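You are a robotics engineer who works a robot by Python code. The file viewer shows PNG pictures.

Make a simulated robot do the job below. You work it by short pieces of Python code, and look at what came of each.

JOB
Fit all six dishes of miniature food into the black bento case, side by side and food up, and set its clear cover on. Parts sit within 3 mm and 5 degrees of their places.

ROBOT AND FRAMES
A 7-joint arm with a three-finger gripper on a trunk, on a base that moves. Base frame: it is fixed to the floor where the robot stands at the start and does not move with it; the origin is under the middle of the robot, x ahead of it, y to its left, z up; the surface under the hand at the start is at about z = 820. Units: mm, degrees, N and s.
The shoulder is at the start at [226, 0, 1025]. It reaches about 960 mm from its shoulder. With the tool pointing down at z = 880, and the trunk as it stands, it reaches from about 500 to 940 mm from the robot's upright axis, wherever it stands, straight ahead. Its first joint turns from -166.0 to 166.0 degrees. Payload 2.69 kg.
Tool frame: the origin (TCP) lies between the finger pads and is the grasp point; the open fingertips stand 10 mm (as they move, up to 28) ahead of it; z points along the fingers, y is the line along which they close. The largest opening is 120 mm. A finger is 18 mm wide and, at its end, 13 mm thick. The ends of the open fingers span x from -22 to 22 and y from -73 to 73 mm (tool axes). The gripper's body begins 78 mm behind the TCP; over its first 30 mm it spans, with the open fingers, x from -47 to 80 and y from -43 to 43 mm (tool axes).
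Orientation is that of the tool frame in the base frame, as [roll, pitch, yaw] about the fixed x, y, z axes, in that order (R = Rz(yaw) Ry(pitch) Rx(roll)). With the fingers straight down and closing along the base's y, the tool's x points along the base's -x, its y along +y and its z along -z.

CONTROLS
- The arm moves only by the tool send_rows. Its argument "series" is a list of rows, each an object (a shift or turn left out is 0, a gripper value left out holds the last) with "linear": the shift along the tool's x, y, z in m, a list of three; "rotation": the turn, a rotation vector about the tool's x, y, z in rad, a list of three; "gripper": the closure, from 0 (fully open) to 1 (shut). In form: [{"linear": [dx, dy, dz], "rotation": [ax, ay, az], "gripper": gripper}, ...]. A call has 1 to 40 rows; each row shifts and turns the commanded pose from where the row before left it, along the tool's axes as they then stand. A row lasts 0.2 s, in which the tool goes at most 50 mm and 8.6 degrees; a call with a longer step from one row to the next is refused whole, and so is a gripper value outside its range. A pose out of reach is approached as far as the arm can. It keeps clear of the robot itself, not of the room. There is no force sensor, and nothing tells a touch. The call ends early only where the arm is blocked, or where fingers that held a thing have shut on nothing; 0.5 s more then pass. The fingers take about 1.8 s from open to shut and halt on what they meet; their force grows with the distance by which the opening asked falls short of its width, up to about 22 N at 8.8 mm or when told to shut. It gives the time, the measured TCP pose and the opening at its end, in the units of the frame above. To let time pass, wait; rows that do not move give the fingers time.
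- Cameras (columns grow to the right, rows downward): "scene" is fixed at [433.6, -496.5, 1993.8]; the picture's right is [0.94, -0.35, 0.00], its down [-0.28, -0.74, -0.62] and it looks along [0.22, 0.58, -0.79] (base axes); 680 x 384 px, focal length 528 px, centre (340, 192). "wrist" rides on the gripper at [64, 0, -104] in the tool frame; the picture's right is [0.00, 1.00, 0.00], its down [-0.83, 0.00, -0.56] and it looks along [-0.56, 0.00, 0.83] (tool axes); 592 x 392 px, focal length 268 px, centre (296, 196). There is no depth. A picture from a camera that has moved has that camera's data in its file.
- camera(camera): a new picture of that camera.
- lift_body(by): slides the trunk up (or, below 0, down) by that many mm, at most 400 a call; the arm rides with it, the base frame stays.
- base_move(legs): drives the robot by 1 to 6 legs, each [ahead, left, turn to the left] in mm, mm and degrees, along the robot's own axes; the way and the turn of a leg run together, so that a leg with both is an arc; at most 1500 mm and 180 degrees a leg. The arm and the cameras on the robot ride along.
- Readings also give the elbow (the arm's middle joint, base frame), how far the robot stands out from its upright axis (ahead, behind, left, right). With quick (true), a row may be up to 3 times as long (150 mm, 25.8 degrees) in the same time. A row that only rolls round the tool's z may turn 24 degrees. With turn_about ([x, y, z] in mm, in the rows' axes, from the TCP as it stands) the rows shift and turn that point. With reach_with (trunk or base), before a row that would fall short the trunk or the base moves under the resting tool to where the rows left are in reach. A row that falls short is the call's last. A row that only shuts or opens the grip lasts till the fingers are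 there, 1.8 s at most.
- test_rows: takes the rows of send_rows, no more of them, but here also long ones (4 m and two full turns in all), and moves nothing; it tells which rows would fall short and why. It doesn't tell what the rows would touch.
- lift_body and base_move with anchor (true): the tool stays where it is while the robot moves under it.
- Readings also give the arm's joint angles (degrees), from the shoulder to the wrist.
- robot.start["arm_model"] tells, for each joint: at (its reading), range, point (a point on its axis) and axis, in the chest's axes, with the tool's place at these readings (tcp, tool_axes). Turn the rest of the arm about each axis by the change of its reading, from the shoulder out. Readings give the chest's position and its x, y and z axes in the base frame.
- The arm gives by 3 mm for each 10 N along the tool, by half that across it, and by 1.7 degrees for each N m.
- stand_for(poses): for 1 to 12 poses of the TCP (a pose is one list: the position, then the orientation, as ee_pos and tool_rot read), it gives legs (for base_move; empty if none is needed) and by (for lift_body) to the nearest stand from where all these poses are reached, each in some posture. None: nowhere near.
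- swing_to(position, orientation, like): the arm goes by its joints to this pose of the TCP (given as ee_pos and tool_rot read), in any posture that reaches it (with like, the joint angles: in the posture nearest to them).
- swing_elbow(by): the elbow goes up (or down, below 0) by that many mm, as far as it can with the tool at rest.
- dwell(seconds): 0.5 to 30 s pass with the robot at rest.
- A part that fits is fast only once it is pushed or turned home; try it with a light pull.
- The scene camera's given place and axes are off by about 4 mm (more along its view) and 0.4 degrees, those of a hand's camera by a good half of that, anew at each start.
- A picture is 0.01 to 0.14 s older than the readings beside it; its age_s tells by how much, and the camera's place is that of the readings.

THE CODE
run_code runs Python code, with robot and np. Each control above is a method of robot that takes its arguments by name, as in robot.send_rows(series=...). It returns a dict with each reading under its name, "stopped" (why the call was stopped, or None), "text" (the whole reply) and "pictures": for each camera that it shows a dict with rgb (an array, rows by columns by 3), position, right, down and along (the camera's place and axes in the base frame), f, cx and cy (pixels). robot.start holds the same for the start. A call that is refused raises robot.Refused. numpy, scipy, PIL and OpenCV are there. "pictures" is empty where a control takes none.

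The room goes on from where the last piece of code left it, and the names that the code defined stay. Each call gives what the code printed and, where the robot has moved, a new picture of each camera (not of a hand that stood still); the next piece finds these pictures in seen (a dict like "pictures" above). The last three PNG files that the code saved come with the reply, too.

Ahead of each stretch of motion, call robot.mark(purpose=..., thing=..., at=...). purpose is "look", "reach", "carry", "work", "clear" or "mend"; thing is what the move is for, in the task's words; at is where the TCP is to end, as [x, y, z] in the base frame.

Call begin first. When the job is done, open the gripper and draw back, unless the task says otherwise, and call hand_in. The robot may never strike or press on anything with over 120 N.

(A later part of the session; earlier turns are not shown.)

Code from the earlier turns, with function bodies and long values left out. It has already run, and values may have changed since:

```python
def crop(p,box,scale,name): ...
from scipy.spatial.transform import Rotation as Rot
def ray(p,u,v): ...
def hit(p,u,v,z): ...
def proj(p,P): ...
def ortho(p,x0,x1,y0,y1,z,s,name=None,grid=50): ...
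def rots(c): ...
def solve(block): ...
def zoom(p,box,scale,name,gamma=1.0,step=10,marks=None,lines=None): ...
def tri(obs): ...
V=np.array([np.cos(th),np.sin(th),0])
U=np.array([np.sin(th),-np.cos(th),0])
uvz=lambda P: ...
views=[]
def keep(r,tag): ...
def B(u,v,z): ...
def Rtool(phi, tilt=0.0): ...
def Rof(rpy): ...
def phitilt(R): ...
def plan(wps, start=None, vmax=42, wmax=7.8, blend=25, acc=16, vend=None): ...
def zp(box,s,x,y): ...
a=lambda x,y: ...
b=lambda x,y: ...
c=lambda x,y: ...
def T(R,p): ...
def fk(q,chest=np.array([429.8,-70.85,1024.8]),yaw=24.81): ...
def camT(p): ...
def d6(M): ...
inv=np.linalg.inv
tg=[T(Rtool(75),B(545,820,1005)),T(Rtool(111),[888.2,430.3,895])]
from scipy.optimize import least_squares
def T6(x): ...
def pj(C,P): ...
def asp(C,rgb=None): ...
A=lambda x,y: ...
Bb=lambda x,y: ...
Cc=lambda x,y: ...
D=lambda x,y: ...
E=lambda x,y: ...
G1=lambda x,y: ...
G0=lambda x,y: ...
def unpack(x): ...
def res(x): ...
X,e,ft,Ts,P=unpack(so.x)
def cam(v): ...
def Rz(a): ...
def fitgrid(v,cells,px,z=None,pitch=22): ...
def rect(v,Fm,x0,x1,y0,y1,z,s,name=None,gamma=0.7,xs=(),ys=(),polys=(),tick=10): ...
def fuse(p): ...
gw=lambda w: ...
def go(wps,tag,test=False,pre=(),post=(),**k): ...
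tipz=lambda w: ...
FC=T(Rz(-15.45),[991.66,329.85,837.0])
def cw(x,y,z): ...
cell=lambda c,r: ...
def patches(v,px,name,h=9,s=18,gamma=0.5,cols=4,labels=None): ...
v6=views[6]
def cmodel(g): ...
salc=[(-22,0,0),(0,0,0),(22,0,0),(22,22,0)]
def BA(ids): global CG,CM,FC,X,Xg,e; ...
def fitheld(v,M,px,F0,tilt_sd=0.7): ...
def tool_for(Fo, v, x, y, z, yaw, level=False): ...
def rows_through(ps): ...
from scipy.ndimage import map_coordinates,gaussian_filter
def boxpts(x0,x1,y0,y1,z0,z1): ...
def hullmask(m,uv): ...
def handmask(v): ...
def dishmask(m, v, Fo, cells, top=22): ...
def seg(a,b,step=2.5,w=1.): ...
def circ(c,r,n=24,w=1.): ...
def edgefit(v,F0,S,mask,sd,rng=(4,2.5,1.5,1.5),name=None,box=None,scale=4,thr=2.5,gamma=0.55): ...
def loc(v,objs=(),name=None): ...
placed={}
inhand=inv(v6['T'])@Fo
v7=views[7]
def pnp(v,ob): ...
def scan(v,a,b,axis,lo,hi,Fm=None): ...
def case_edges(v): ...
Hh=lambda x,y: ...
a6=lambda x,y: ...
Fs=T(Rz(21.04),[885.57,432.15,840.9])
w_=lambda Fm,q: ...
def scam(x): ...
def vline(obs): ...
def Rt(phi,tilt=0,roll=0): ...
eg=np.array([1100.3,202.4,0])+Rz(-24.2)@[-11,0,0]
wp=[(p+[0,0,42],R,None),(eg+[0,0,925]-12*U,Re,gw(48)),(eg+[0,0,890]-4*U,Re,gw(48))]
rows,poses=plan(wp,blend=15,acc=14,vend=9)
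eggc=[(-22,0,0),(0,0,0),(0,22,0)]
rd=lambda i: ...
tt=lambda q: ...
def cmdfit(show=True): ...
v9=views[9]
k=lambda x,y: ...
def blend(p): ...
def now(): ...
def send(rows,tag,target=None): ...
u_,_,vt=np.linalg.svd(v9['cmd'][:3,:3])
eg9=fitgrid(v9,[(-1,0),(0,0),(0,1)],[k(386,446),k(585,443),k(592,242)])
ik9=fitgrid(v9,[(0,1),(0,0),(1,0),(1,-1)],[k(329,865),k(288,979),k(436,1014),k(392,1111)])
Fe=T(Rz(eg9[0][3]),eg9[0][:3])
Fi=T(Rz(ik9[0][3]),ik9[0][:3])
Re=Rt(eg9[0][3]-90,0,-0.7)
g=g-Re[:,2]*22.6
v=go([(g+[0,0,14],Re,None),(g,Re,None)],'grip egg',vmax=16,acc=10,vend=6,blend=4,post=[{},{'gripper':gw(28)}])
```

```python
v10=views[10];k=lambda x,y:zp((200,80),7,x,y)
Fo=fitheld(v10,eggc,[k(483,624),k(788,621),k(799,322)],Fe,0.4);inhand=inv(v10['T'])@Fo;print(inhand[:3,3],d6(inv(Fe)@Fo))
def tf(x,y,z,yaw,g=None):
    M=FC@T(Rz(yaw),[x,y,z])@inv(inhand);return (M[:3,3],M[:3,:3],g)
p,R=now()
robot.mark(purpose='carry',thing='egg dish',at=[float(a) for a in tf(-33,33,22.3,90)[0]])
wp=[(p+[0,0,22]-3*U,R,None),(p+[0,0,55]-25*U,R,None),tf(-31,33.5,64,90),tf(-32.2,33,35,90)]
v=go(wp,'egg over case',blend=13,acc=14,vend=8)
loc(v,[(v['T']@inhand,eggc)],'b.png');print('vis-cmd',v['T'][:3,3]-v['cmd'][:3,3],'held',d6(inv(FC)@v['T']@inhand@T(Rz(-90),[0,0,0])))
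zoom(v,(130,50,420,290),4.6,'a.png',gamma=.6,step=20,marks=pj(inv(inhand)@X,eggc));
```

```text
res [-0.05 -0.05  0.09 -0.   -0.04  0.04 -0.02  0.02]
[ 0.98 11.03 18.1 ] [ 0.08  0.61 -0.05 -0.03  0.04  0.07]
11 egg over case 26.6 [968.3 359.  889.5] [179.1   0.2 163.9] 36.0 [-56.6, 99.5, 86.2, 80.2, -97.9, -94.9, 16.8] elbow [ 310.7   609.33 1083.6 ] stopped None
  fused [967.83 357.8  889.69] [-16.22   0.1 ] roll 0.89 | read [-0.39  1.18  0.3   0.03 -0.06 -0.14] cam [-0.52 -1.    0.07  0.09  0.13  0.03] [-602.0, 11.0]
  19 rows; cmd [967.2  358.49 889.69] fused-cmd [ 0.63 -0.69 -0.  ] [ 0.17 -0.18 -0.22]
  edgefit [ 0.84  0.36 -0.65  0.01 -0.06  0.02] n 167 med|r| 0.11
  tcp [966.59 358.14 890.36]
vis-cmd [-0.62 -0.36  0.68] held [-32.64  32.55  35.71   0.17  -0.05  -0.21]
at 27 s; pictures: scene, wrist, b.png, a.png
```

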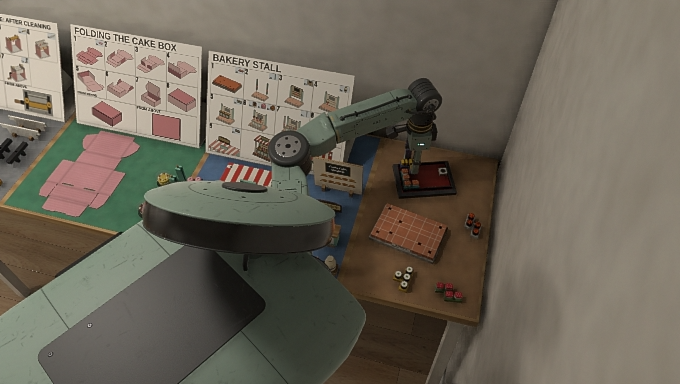

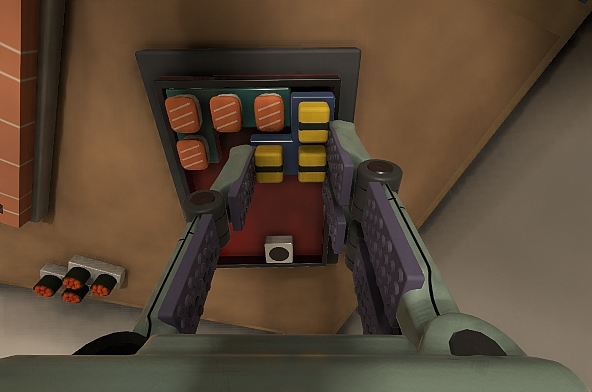

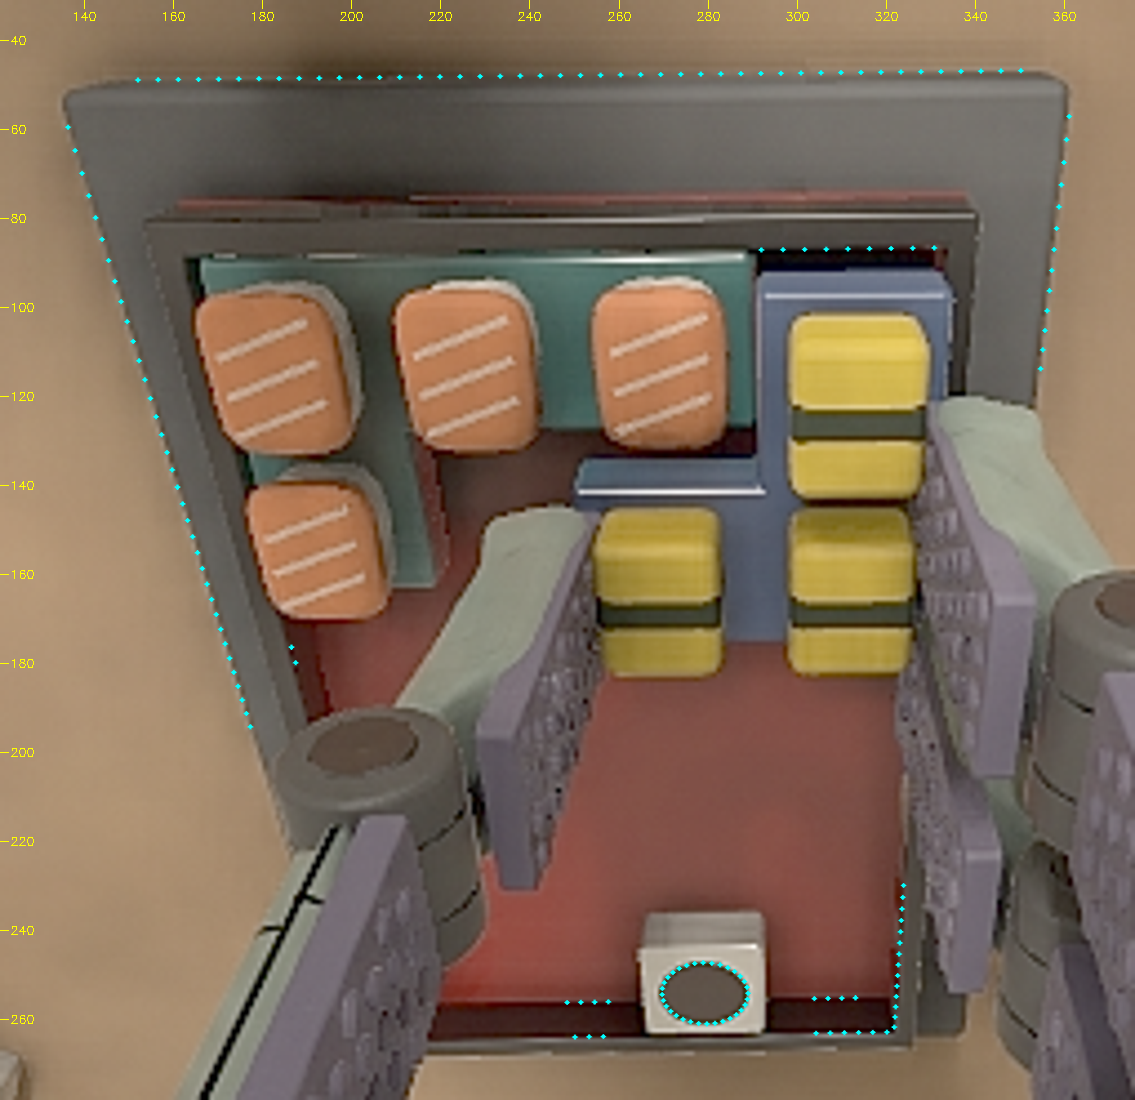

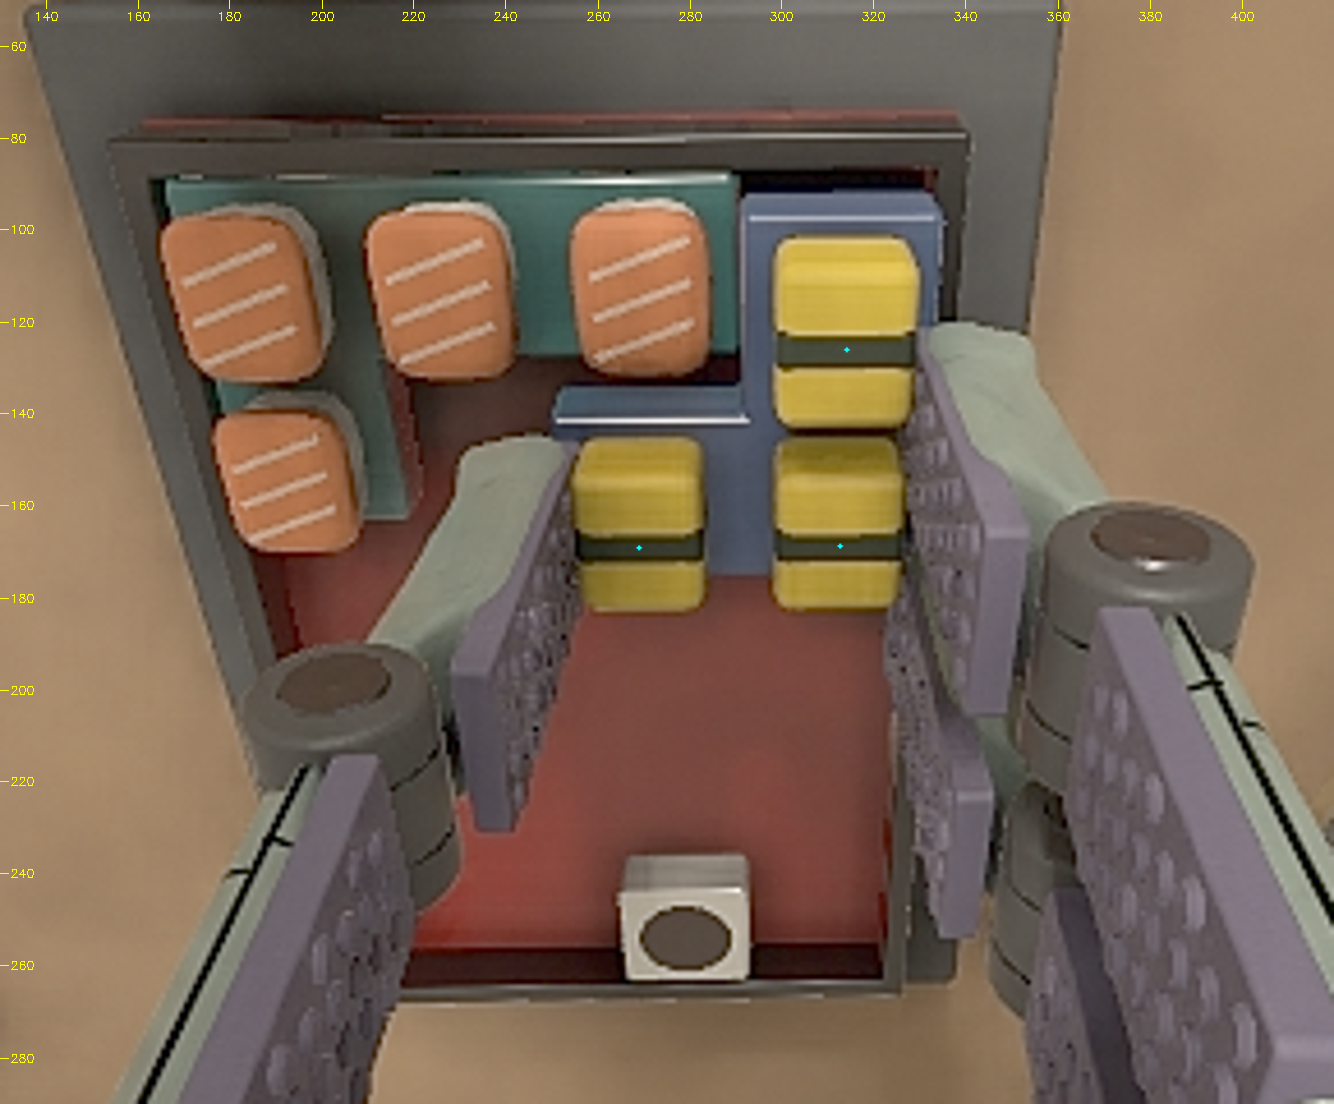

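```python
v11=views[11];k=lambda x,y:zp((130,50),4.6,x,y)
Fsal=fitheld(v11,salc,[k(642,301),k(441,303),k(240,306),k(284,490)],placed['salmon'][0],0.1);print(d6(inv(FC)@Fsal@T(Rz(90),[0,0,0])))
rect(v11,FC,-80,10,-55,55,8.7,10,'a.png',gamma=0.5,xs=(-66,-44,-22),ys=(-44,-22,22,44));
rect(v11,FC,-80,10,-55,55,22.7,10,'b.png',gamma=0.5,xs=(-66,-44,-22),ys=(0,22,44));
```

```text
res [ 0.02 -0.    0.    0.09 -0.11 -0.03  0.1  -0.07  0.02 -0.01]
[-55.09 -10.78  20.4   -0.    -0.01  -0.01]
at 27 s; pictures: a.png, b.png
```

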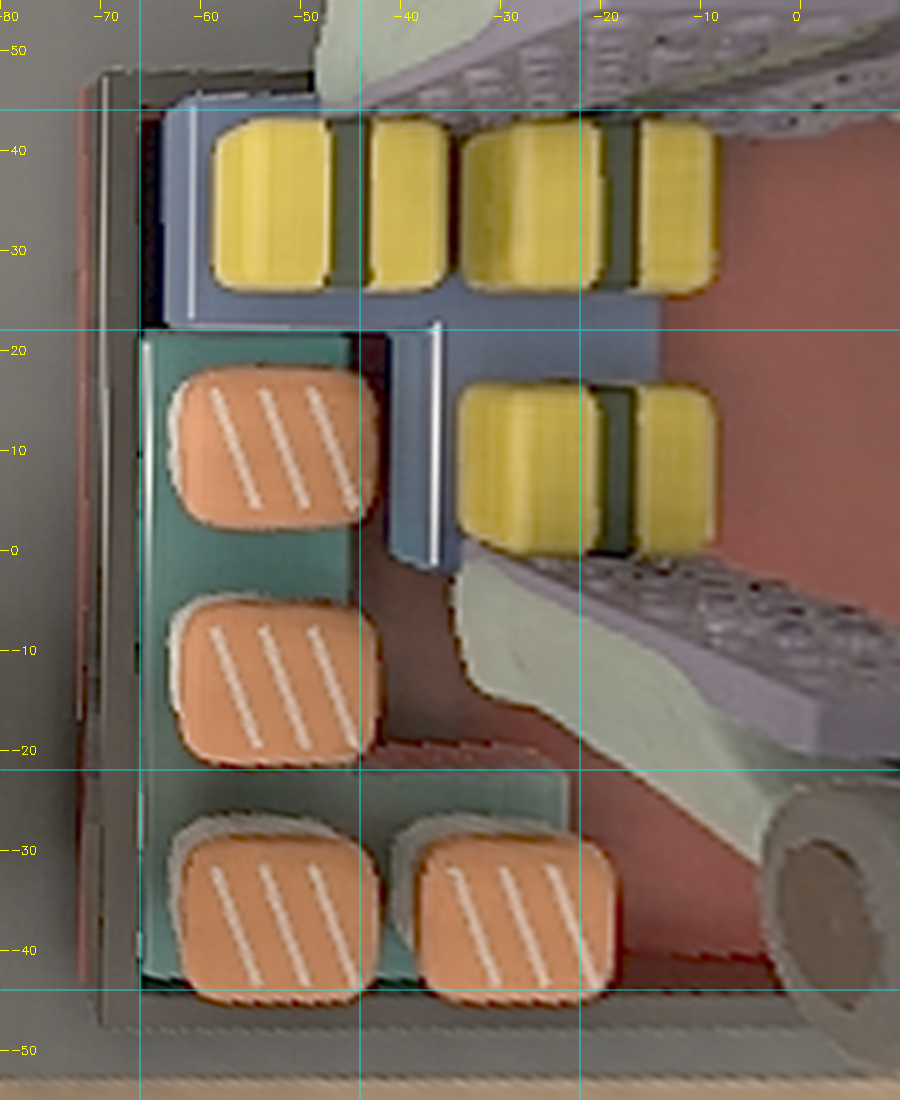

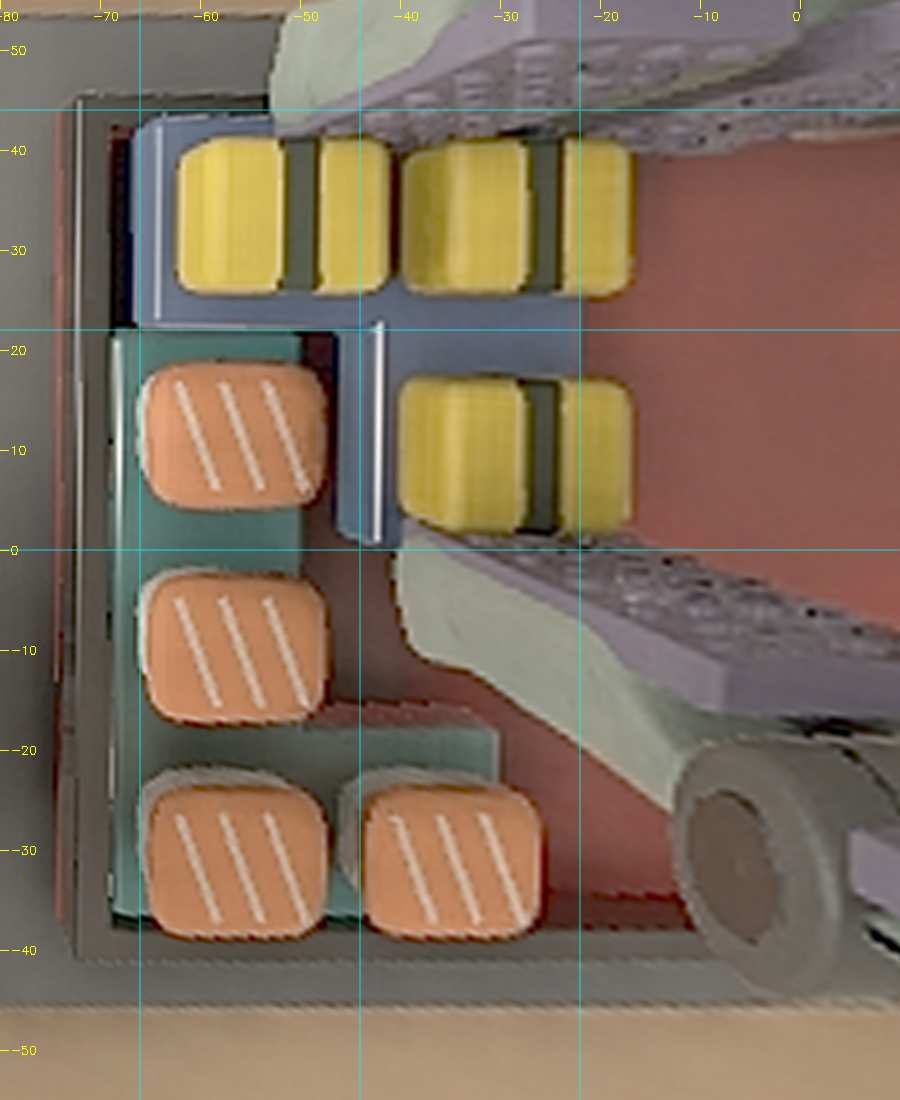

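```python
def stripes(v,Fo,cells,it=3):
    img=np.asarray(v['rgb'])[...,2]
    for _ in range(it):
        px=[]
        for c in cells:
            a,b=np.meshgrid(np.arange(-6,6.01,.1),np.arange(-8,8.01,.1));P=np.stack([a+c[0],b+c[1],0*a],-1)
            q=pj(inv(Fo)@v['C'],P)-.5;I=map_coordinates(img,[q[...,1],q[...,0]],order=1);w=np.clip(I-np.median(I)-0.3*(I.max()-np.median(I)),0,0.3*(I.max()-np.median(I)))
            px.append(pj(inv(Fo)@v['C'],(P*w[...,None]).sum((0,1))/w.sum()))
        M=np.array(cells,float);px=np.array(px)
        so=least_squares(lambda x:(pj(inv(Fo@T(Rz(x[3]),x[:3]))@v['C'],M)-px).ravel(),np.zeros(4));Fo=Fo@T(Rz(so.x[3]),so.x[:3])
    return Fo,np.abs(so.fun).max()
ih=inv(views[5]['T'])@Fs
for i in(5,6,7,8):
    vv=dict(views[i]);vv['C']=vv['cmd']@X;Fo_,r_=stripes(vv,vv['cmd']@ih,salc);print(i,(inv(vv['cmd'])@Fo_)[:3,3],Fo_[:3,3],r_)
vv=dict(v11);vv['C']=vv['cmd']@X;Fo_,r_=stripes(vv,Fsal,salc);print(Fo_[:3,3],r_)
Fo_,r_=stripes(v11,Fsal,salc);print((inv(FC)@Fo_)[:3,3],r_)
```

```text
5 [-17.69  -2.11  33.43] [881.06 449.57 824.18] 2.509566119423056
6 [-0.88  0.24 18.12] [937.97 334.08 871.79] 1.3605539392848982
7 [-1.71  0.45 19.56] [937.35 333.49 857.17] 2.184935805057023
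8 [-0.73  0.46 17.56] [935.85 333.69 858.08] 1.2327477060121055
[935.24 334.46 859.09] 0.49227531208879327
[-56.17 -10.33  22.83] 0.4774620215125367
at 27 s; pictures: none, as the robot has not moved
```

```python
def shift(dx,dy,dz,dyaw=0,g=None):
    p,R=now();c=(views[-1]['cmd']@inhand)[:3,3];return (c+Rz(dyaw)@(p-c)+FC[:3,:3]@[dx,dy,dz],Rz(dyaw)@R,g)
ps=[shift(0.1,0.25,-2.5,0.1),shift(0.1,0.25,-6.5,0.1),shift(0,0.3,-11,0.1),shift(-0.4,0.4,-13.8,0.1)]
robot.mark(purpose='carry',thing='egg dish',at=[float(a) for a in ps[-1][0]])
v=send(rows_through(ps),'egg down')
loc(v,[(v['T']@inhand,eggc)]);print('vis-cmd',v['T'][:3,3]-v['cmd'][:3,3],'held',d6(inv(FC)@v['T']@inhand@T(Rz(-90),[0,0,0])))
zoom(v,(120,50,410,290),4.6,'a.png',gamma=.6,step=20,marks=pj(inv(inhand)@X,eggc));
rect(v,FC,-80,10,-55,55,8.7,10,'b.png',gamma=0.5,xs=(-66,-44,-22),ys=(-44,-22,0,22,44));
```

```text
12 egg down 27.7 [967.4 358.6 874.4] [179.1   0.2 163.9] 36.0 [-56.8, 98.2, 86.8, 80.7, -96.8, -94.1, 16.6] elbow [ 304.67  617.19 1080.1 ] stopped None
  fused [967.44 358.01 875.11] [-16.15   0.11] roll 0.86 | read [-0.42 -0.16  0.87 -0.04 -0.1  -0.06] cam [-1.48 -1.87 -0.11  0.01  0.04  0.04] [-602.0, 11.0]
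  4 rows; cmd [966.95 358.98 875.89] fused-cmd [ 0.49 -0.98 -0.78] [ 0.14 -0.17 -0.25]
  edgefit [ 0.62  0.71  0.23  0.01 -0.05  0.07] n 150 med|r| 0.18
  tcp [966.41 358.15 875.41]
vis-cmd [-0.54 -0.83 -0.48] held [-32.82  32.51  20.75   0.15  -0.06  -0.19]
at 28 s; pictures: scene, wrist, a.png, b.png
```

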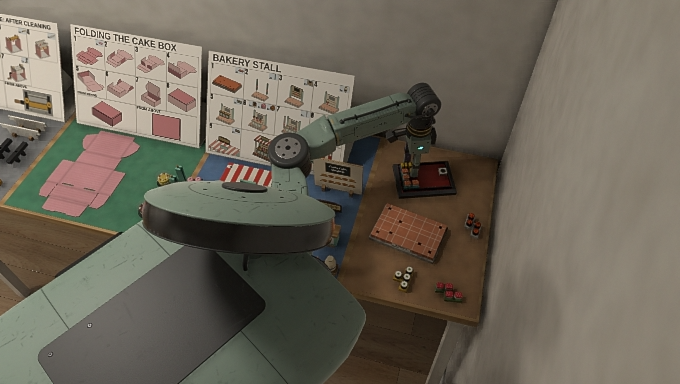

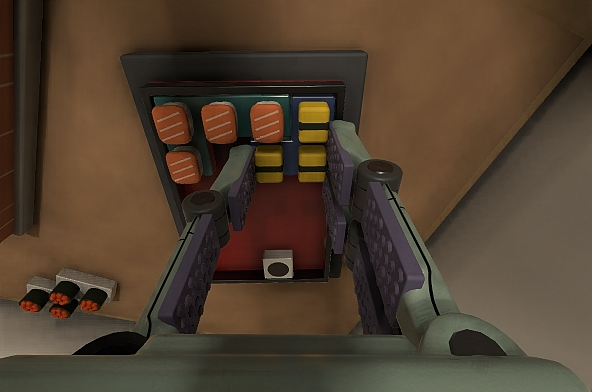

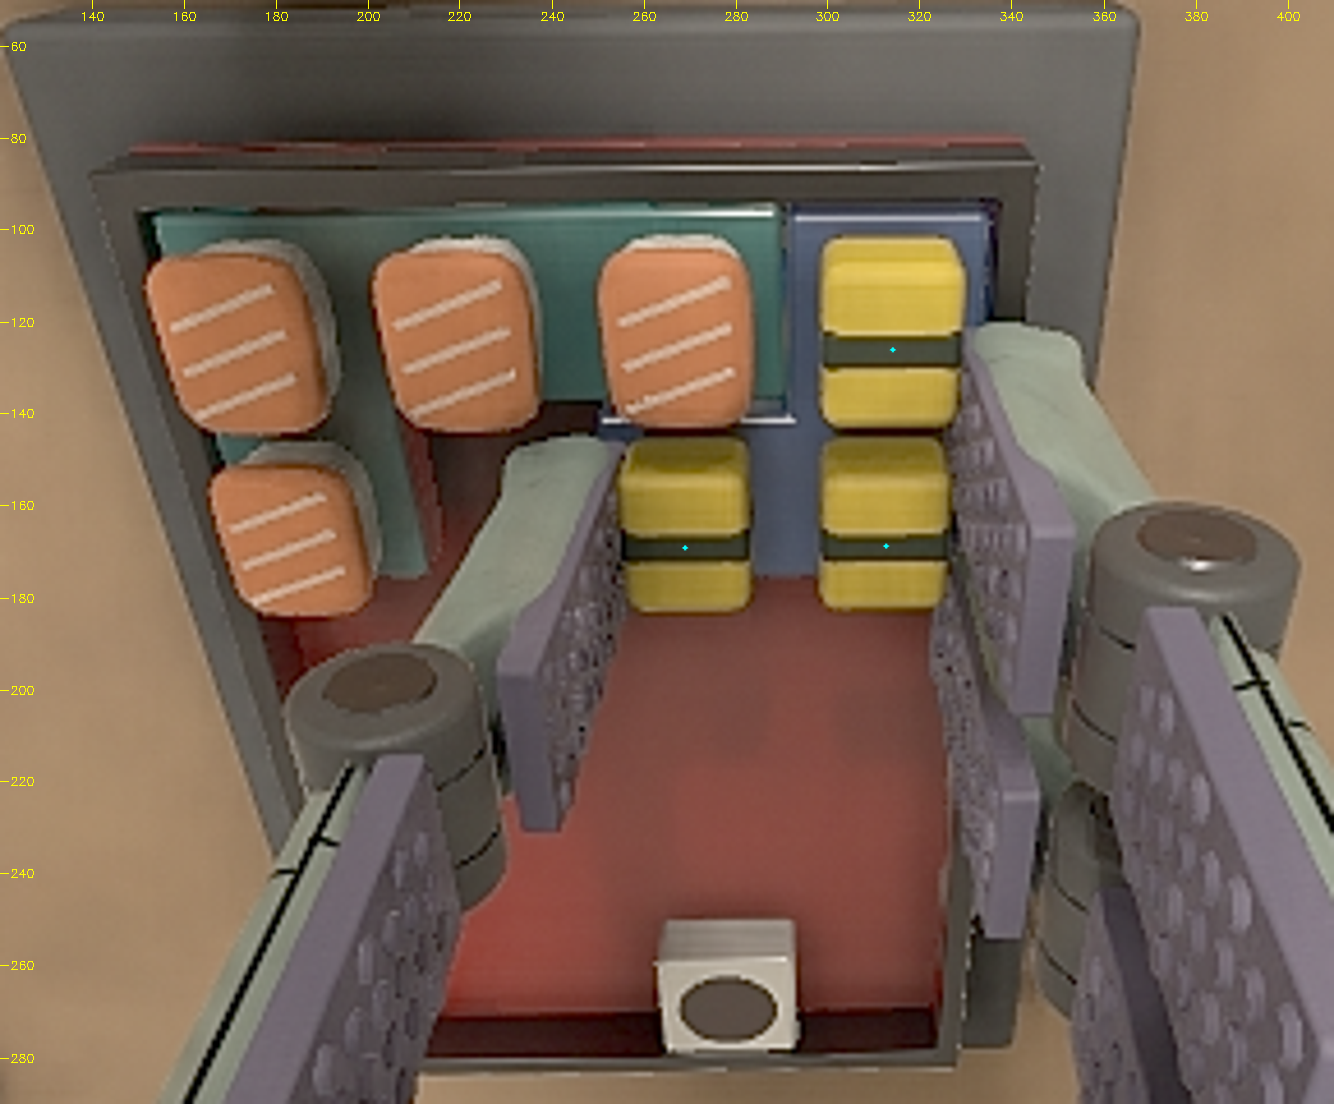

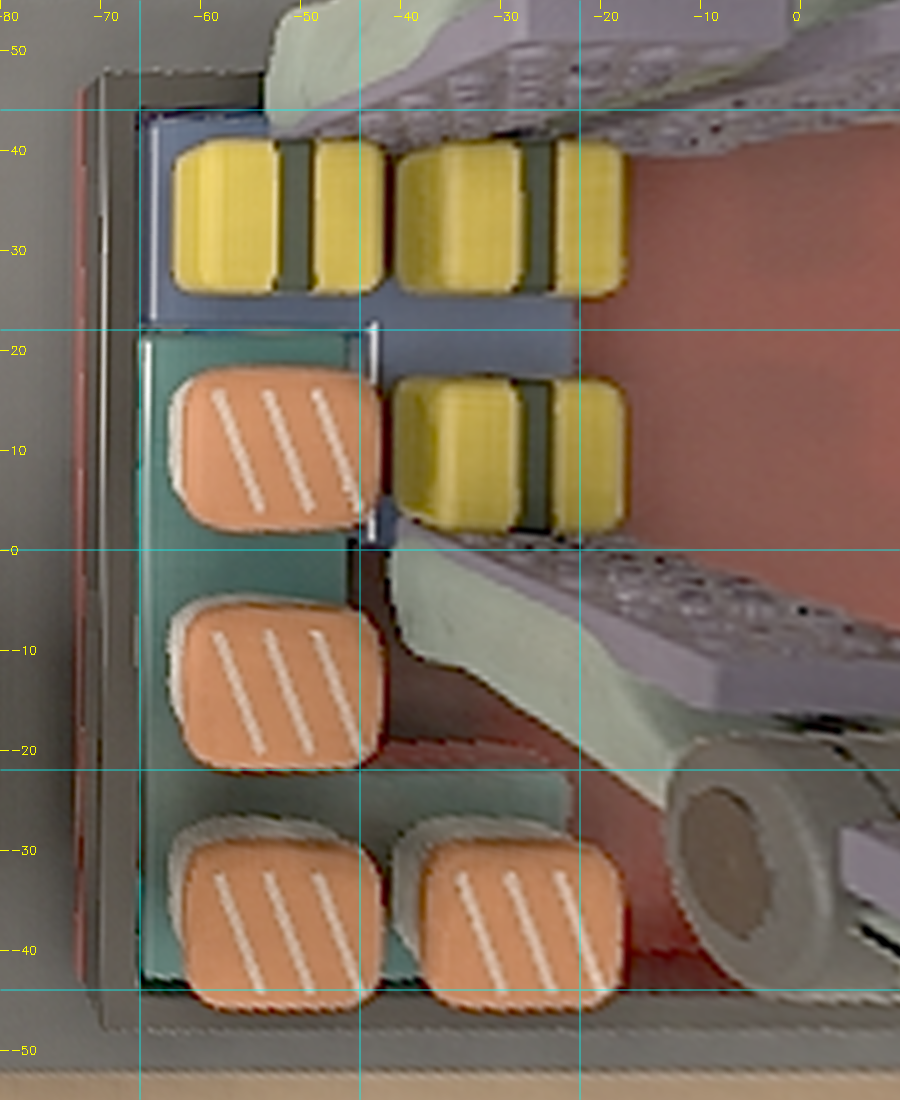

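```python
placed['salmon']=(FC@T(Rz(-90),[-55.1,-10.8,21.3]),salc);placed['egg']=(FC@T(Rz(90),[-32.9,32.8,21.3]),eggc)
ikc=[(0,22,0),(0,0,0),(22,0,0),(22,-22,0)]
p,R=now()
robot.mark(purpose='clear',thing='egg dish',at=[float(a) for a in p+[0,0,35]])
v=send([{'gripper':gw(48)}],'egg released')
yo=-6.5;n_=Rz(yo)@[0,1,0];gi=np.array([0,22,0])+(6.93-18.4)*n_
g=w_(Fi,gi);g[2]=888;print(uvz(g))
robot.mark(purpose='reach',thing='roe dish',at=[float(g[0]),float(g[1]),858.6])
Ri=Rtool(-42.4+yo)
v=go([(p+[0,0,40],R,None),(g+[0,0,30]-5*U,Ri,None),(g,Ri,None)],'above roe',blend=15,acc=14,vend=9)
rect(v,Fi,-20,45,-40,45,0,13,'a.png',xs=(0,22),ys=(0,22,-22));
zoom(v,(220,100,360,210),9,'b.png',gamma=.7,marks=pj(inv(Fi)@v['C'],ikc));
```

```text
13 egg released 28.5 [967.3 358.6 874.6] [179.1   0.2 163.9] 48.5 [-56.8, 98.2, 86.8, 80.8, -96.8, -94.1, 16.6] elbow [ 304.67  617.19 1080.1 ] stopped None
  fused [967.41 357.73 875.2 ] [-16.19   0.11] roll 0.87 | read [-0.14  0.38  0.6  -0.04 -0.11 -0.16] cam [-1.25 -1.39 -0.4  -0.01  0.01 -0.07] [-602.0, 11.0]
  1 rows; cmd [966.95 358.98 875.89] fused-cmd [ 0.46 -1.25 -0.69] [ 0.15 -0.18 -0.3 ]
[757.14 729.26 888.  ]
14 above roe 31.2 [1039.1  149.8  886.6] [179.6  -0.1 131. ] 48.5 [-40.3, 99.8, 85.4, 91.0, -99.5, -94.3, 22.5] elbow [ 408.94  633.58 1089.6 ] stopped None
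  fused [1038.86  148.71  886.84] [-49.09  -0.07] roll 0.35 | read [ 0.    0.82  0.28 -0.01 -0.   -0.13] cam [-1.86 -0.71 -0.09  0.13 -0.09 -0.02] [-602.0, 11.0]
  11 rows; cmd [1040.52  149.68  888.  ] fused-cmd [-1.65 -0.97 -1.16] [ 0.28 -0.22 -0.19]
at 31 s; pictures: scene, wrist, a.png, b.png
```

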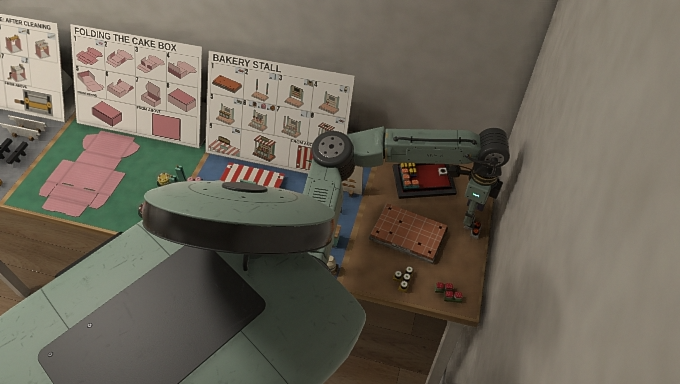

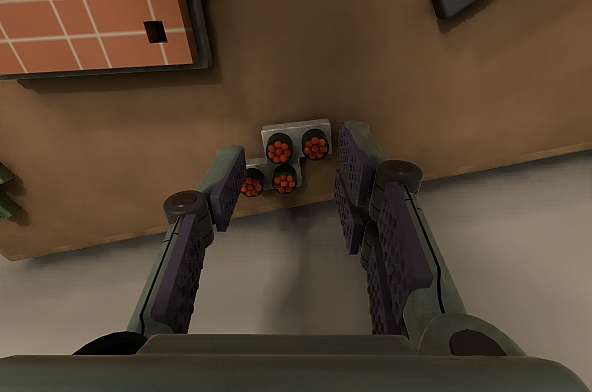

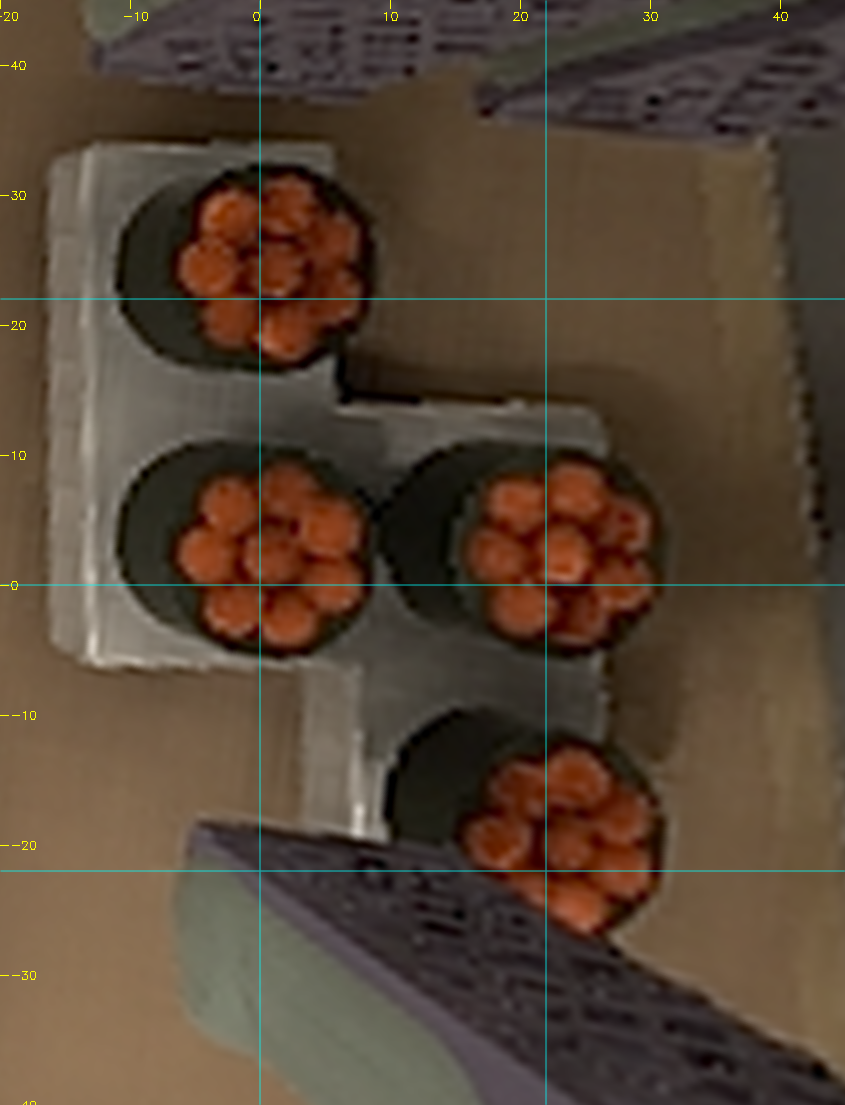

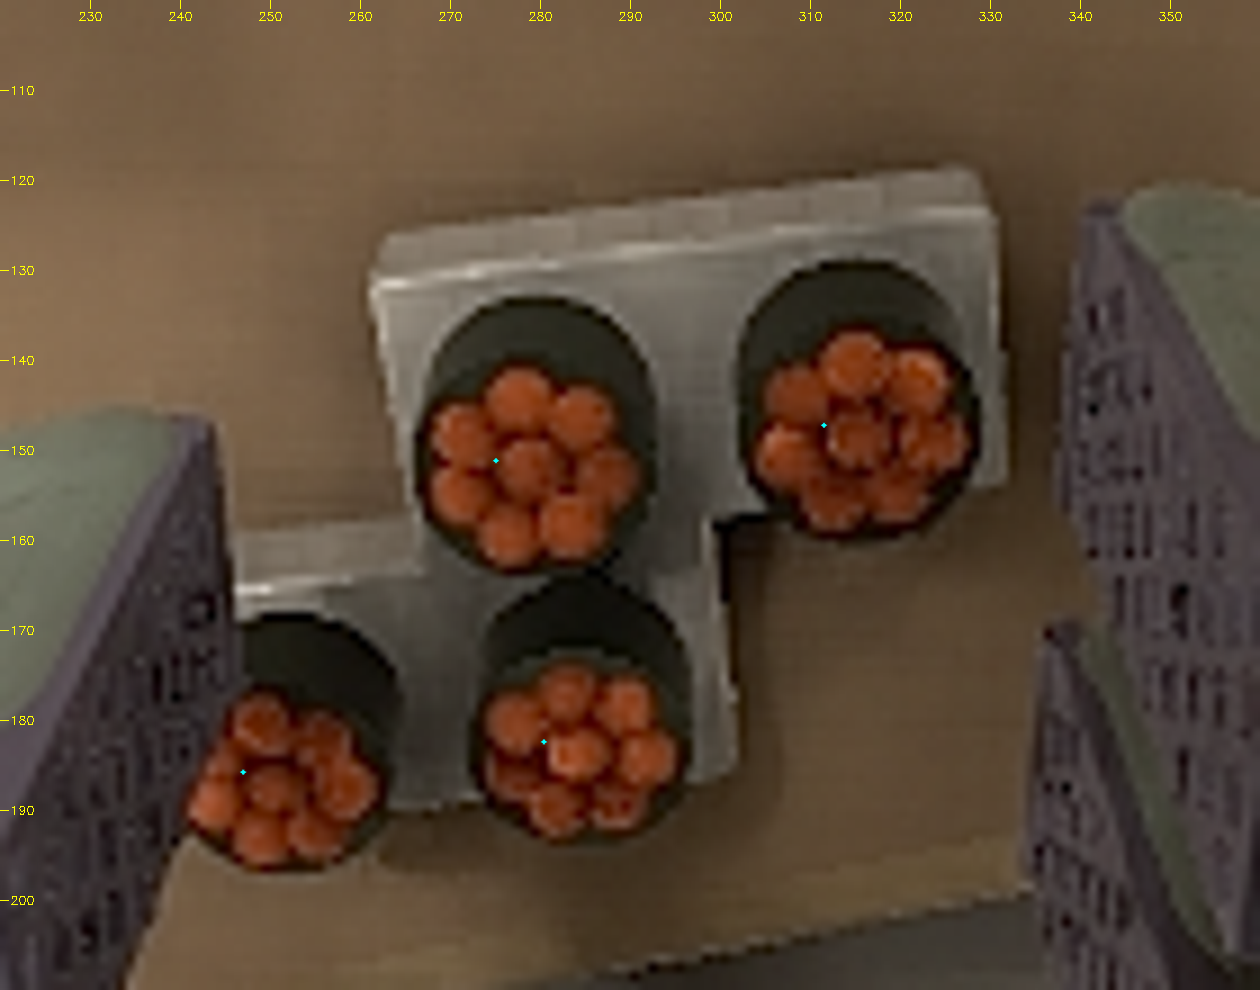

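```python
def blend(p):
    p['T']=p['cmd']@T6(d6(inv(p['cmd'])@p['T0'])*[.6,.6,.6,.9,.9,.9]);u_,_,vt=np.linalg.svd(p['T'][:3,:3]);p['T'][:3,:3]=u_@vt;p['C']=p['T']@X;p['T1']=p['T'].copy()
def anchor(v): v['cmd']=v['T'].copy()
v14=views[14];blend(v14);anchor(v14)
k=lambda x,y:zp((220,100),9,x,y)
ik=fitgrid(v14,[(0,1),(0,0),(1,0),(1,-1)],[k(861,433),k(531,469),k(579,751),k(278,783)]);print(ik)
Fi=T(Rz(ik[0][3]),ik[0][:3]);Ri=Rtool(ik[0][3]+yo)
g=w_(Fi,gi);g[2]=858.6;print(g,uvz(g))
rect(v14,Fi,-20,45,-40,45,-12.5,13,'b.png',xs=(-10.3,10.3,11.7,32.3),ys=(-10.3,10.3,32.3));
robot.mark(purpose='reach',thing='roe dish',at=[float(a) for a in g])
v=go([(g+[0,0,14],Ri,None),(g,Ri,None)],'grip roe',vmax=16,acc=10,vend=6,blend=4,post=[{},{'gripper':gw(29)}])
zoom(v,(210,110,360,240),8,'a.png',gamma=.7,marks=pj(inv(Fi)@v['C'],ikc));
```

```text
(array([1035.92,  142.1 ,  840.72,  -42.05]), array([-0.02, -0.06,  0.07,  0.08,  0.  , -0.  , -0.05, -0.02,  0.  ]))
[1042.06  150.85  858.6 ] [757.71 731.11 858.6 ]
15 grip roe 33.3 [1043.5  150.   859.4] [-179.8    0.2  131.6] 37.8 [-39.9, 97.1, 87.0, 90.6, -97.4, -92.8, 22.3] elbow [ 410.21  638.31 1073.  ] stopped None
  fused [1042.69  150.07  858.68] [-48.54   0.16] roll -0.20 | read [-0.76  0.61 -1.08 -0.01 -0.01 -0.17] cam [-0.03 -0.22 -0.35 -0.01  0.1   0.02] [-602.0, 11.0]
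  6 rows; cmd [1042.06  150.85  858.6 ] fused-cmd [ 0.64 -0.78  0.08] [-0.25  0.05  0.01]
at 33 s; pictures: scene, wrist, b.png, a.png
```

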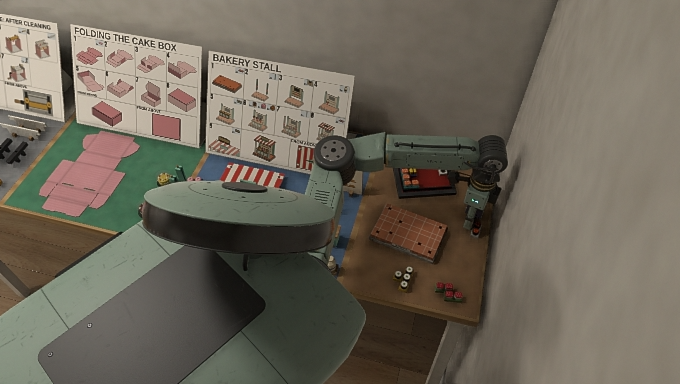

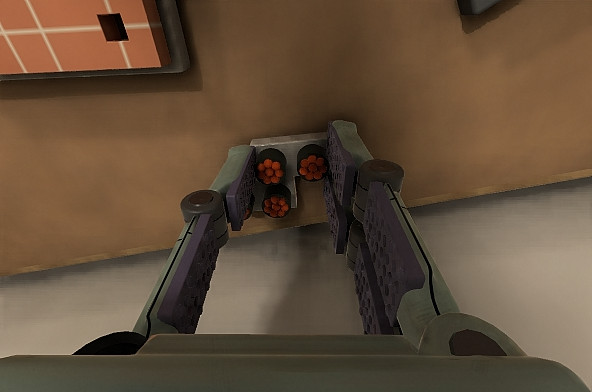

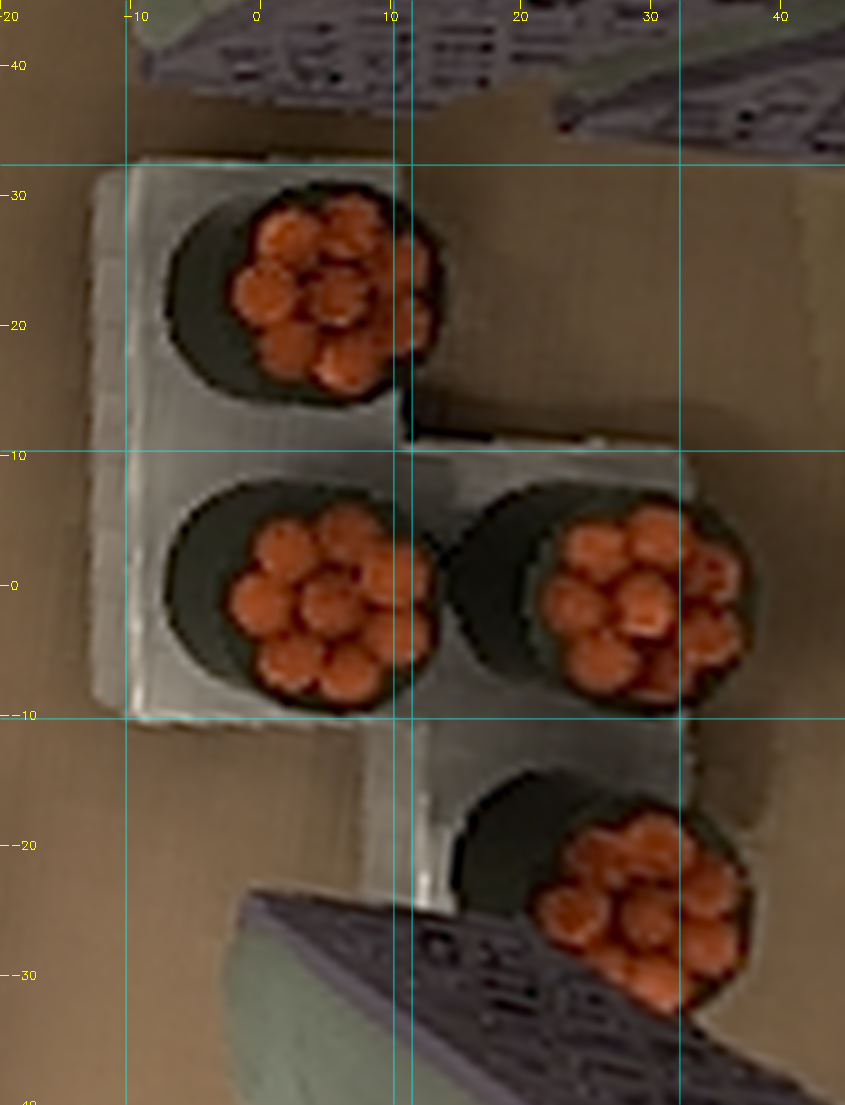

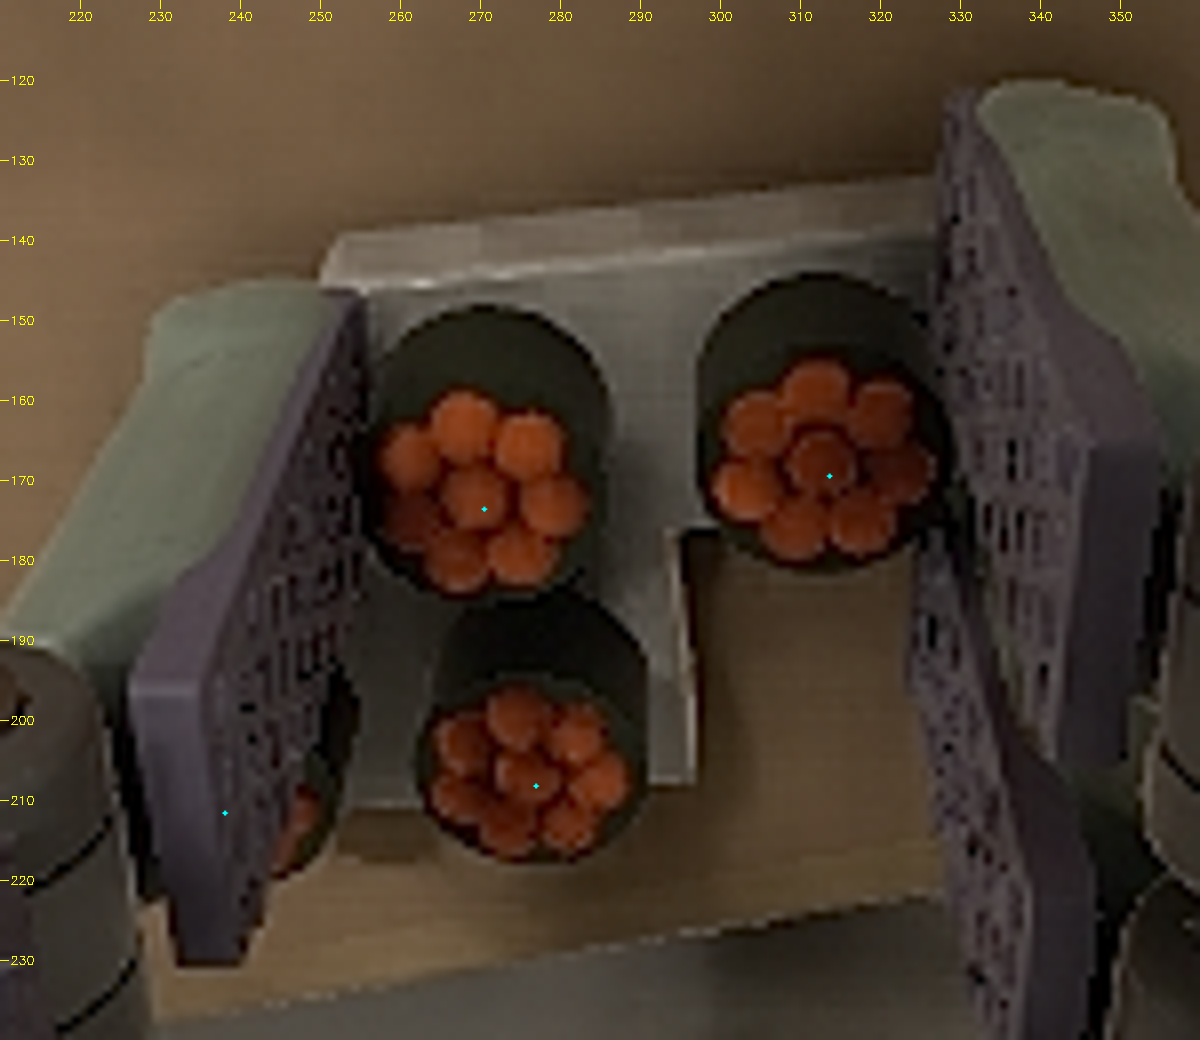

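```python
v15=views[15];k=lambda x,y:zp((210,110),8,x,y)
Fo=fitheld(v15,ikc[:3],[k(822,462),k(476,495),k(528,776)],Fi,0.2);inhand=inv(v15['T'])@Fo;print(inhand[:3,3],d6(inv(Fi)@Fo))
anchor(v15);p,R=now()
robot.mark(purpose='carry',thing='roe dish',at=[float(a) for a in tf(-11,11,21,0)[0]])
wp=[(p+[0,0,25]-2*U,R,None),(p+[0,0,52]-20*U+15*V,R,None),tf(-7,9,58,0),tf(-9.7,10.4,34,0)]
v=go(wp,'roe over case',blend=13,acc=14,vend=8)
def report(v,cells,yaw,name=None):
    loc(v,[(v['T']@inhand,cells)],name);print('vis-cmd',v['T'][:3,3]-v['cmd'][:3,3],'held',d6(inv(FC)@v['T']@inhand@T(Rz(-yaw),[0,0,0])))
report(v,ikc,0,'c.png')
zoom(v,(130,10,420,280),4.2,'a.png',gamma=.6,step=20,marks=pj(inv(inhand)@X,ikc));
zb=(inv(FC)@v['T']@inhand)[2,3]-11.8
rect(v,FC,-40,40,-35,55,zb,11,'b.png',gamma=0.6,xs=(-22,0,22),ys=(-22,0,22,44));
```

```text
res [ 0.07  0.02 -0.08  0.07  0.01 -0.1  -0.01 -0.03]
[ -0.72 -10.81  17.69] [-1.17 -0.37  0.27 -0.01 -0.03  0.  ]
16 roe over case 35.8 [989.3 352.5 888.5] [-179.6    0.2  157.9] 37.8 [-52.7, 99.1, 86.5, 75.4, -98.3, -95.6, 23.5] elbow [ 332.97  618.95 1086.8 ] stopped None
  fused [988.84 352.   888.83] [-22.12   0.19] roll -0.32 | read [-0.67 -0.02  0.16  0.1  -0.04  0.01] cam [-0.78 -1.8  -0.55  0.   -0.07  0.07] [-602.0, 11.0]
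  11 rows; cmd [988.34 352.1  888.37] fused-cmd [ 0.5  -0.09  0.46] [-0.16 -0.02 -0.03]
  edgefit [ 1.03 -0.06 -1.27  0.02 -0.04 -0.06] n 152 med|r| 0.18
  tcp [987.68 352.38 889.91]
vis-cmd [-0.66  0.29  1.54] held [-10.4   10.45  35.57  -0.16  -0.01   0.04]
at 36 s; pictures: scene, wrist, c.png, a.png, b.png
```

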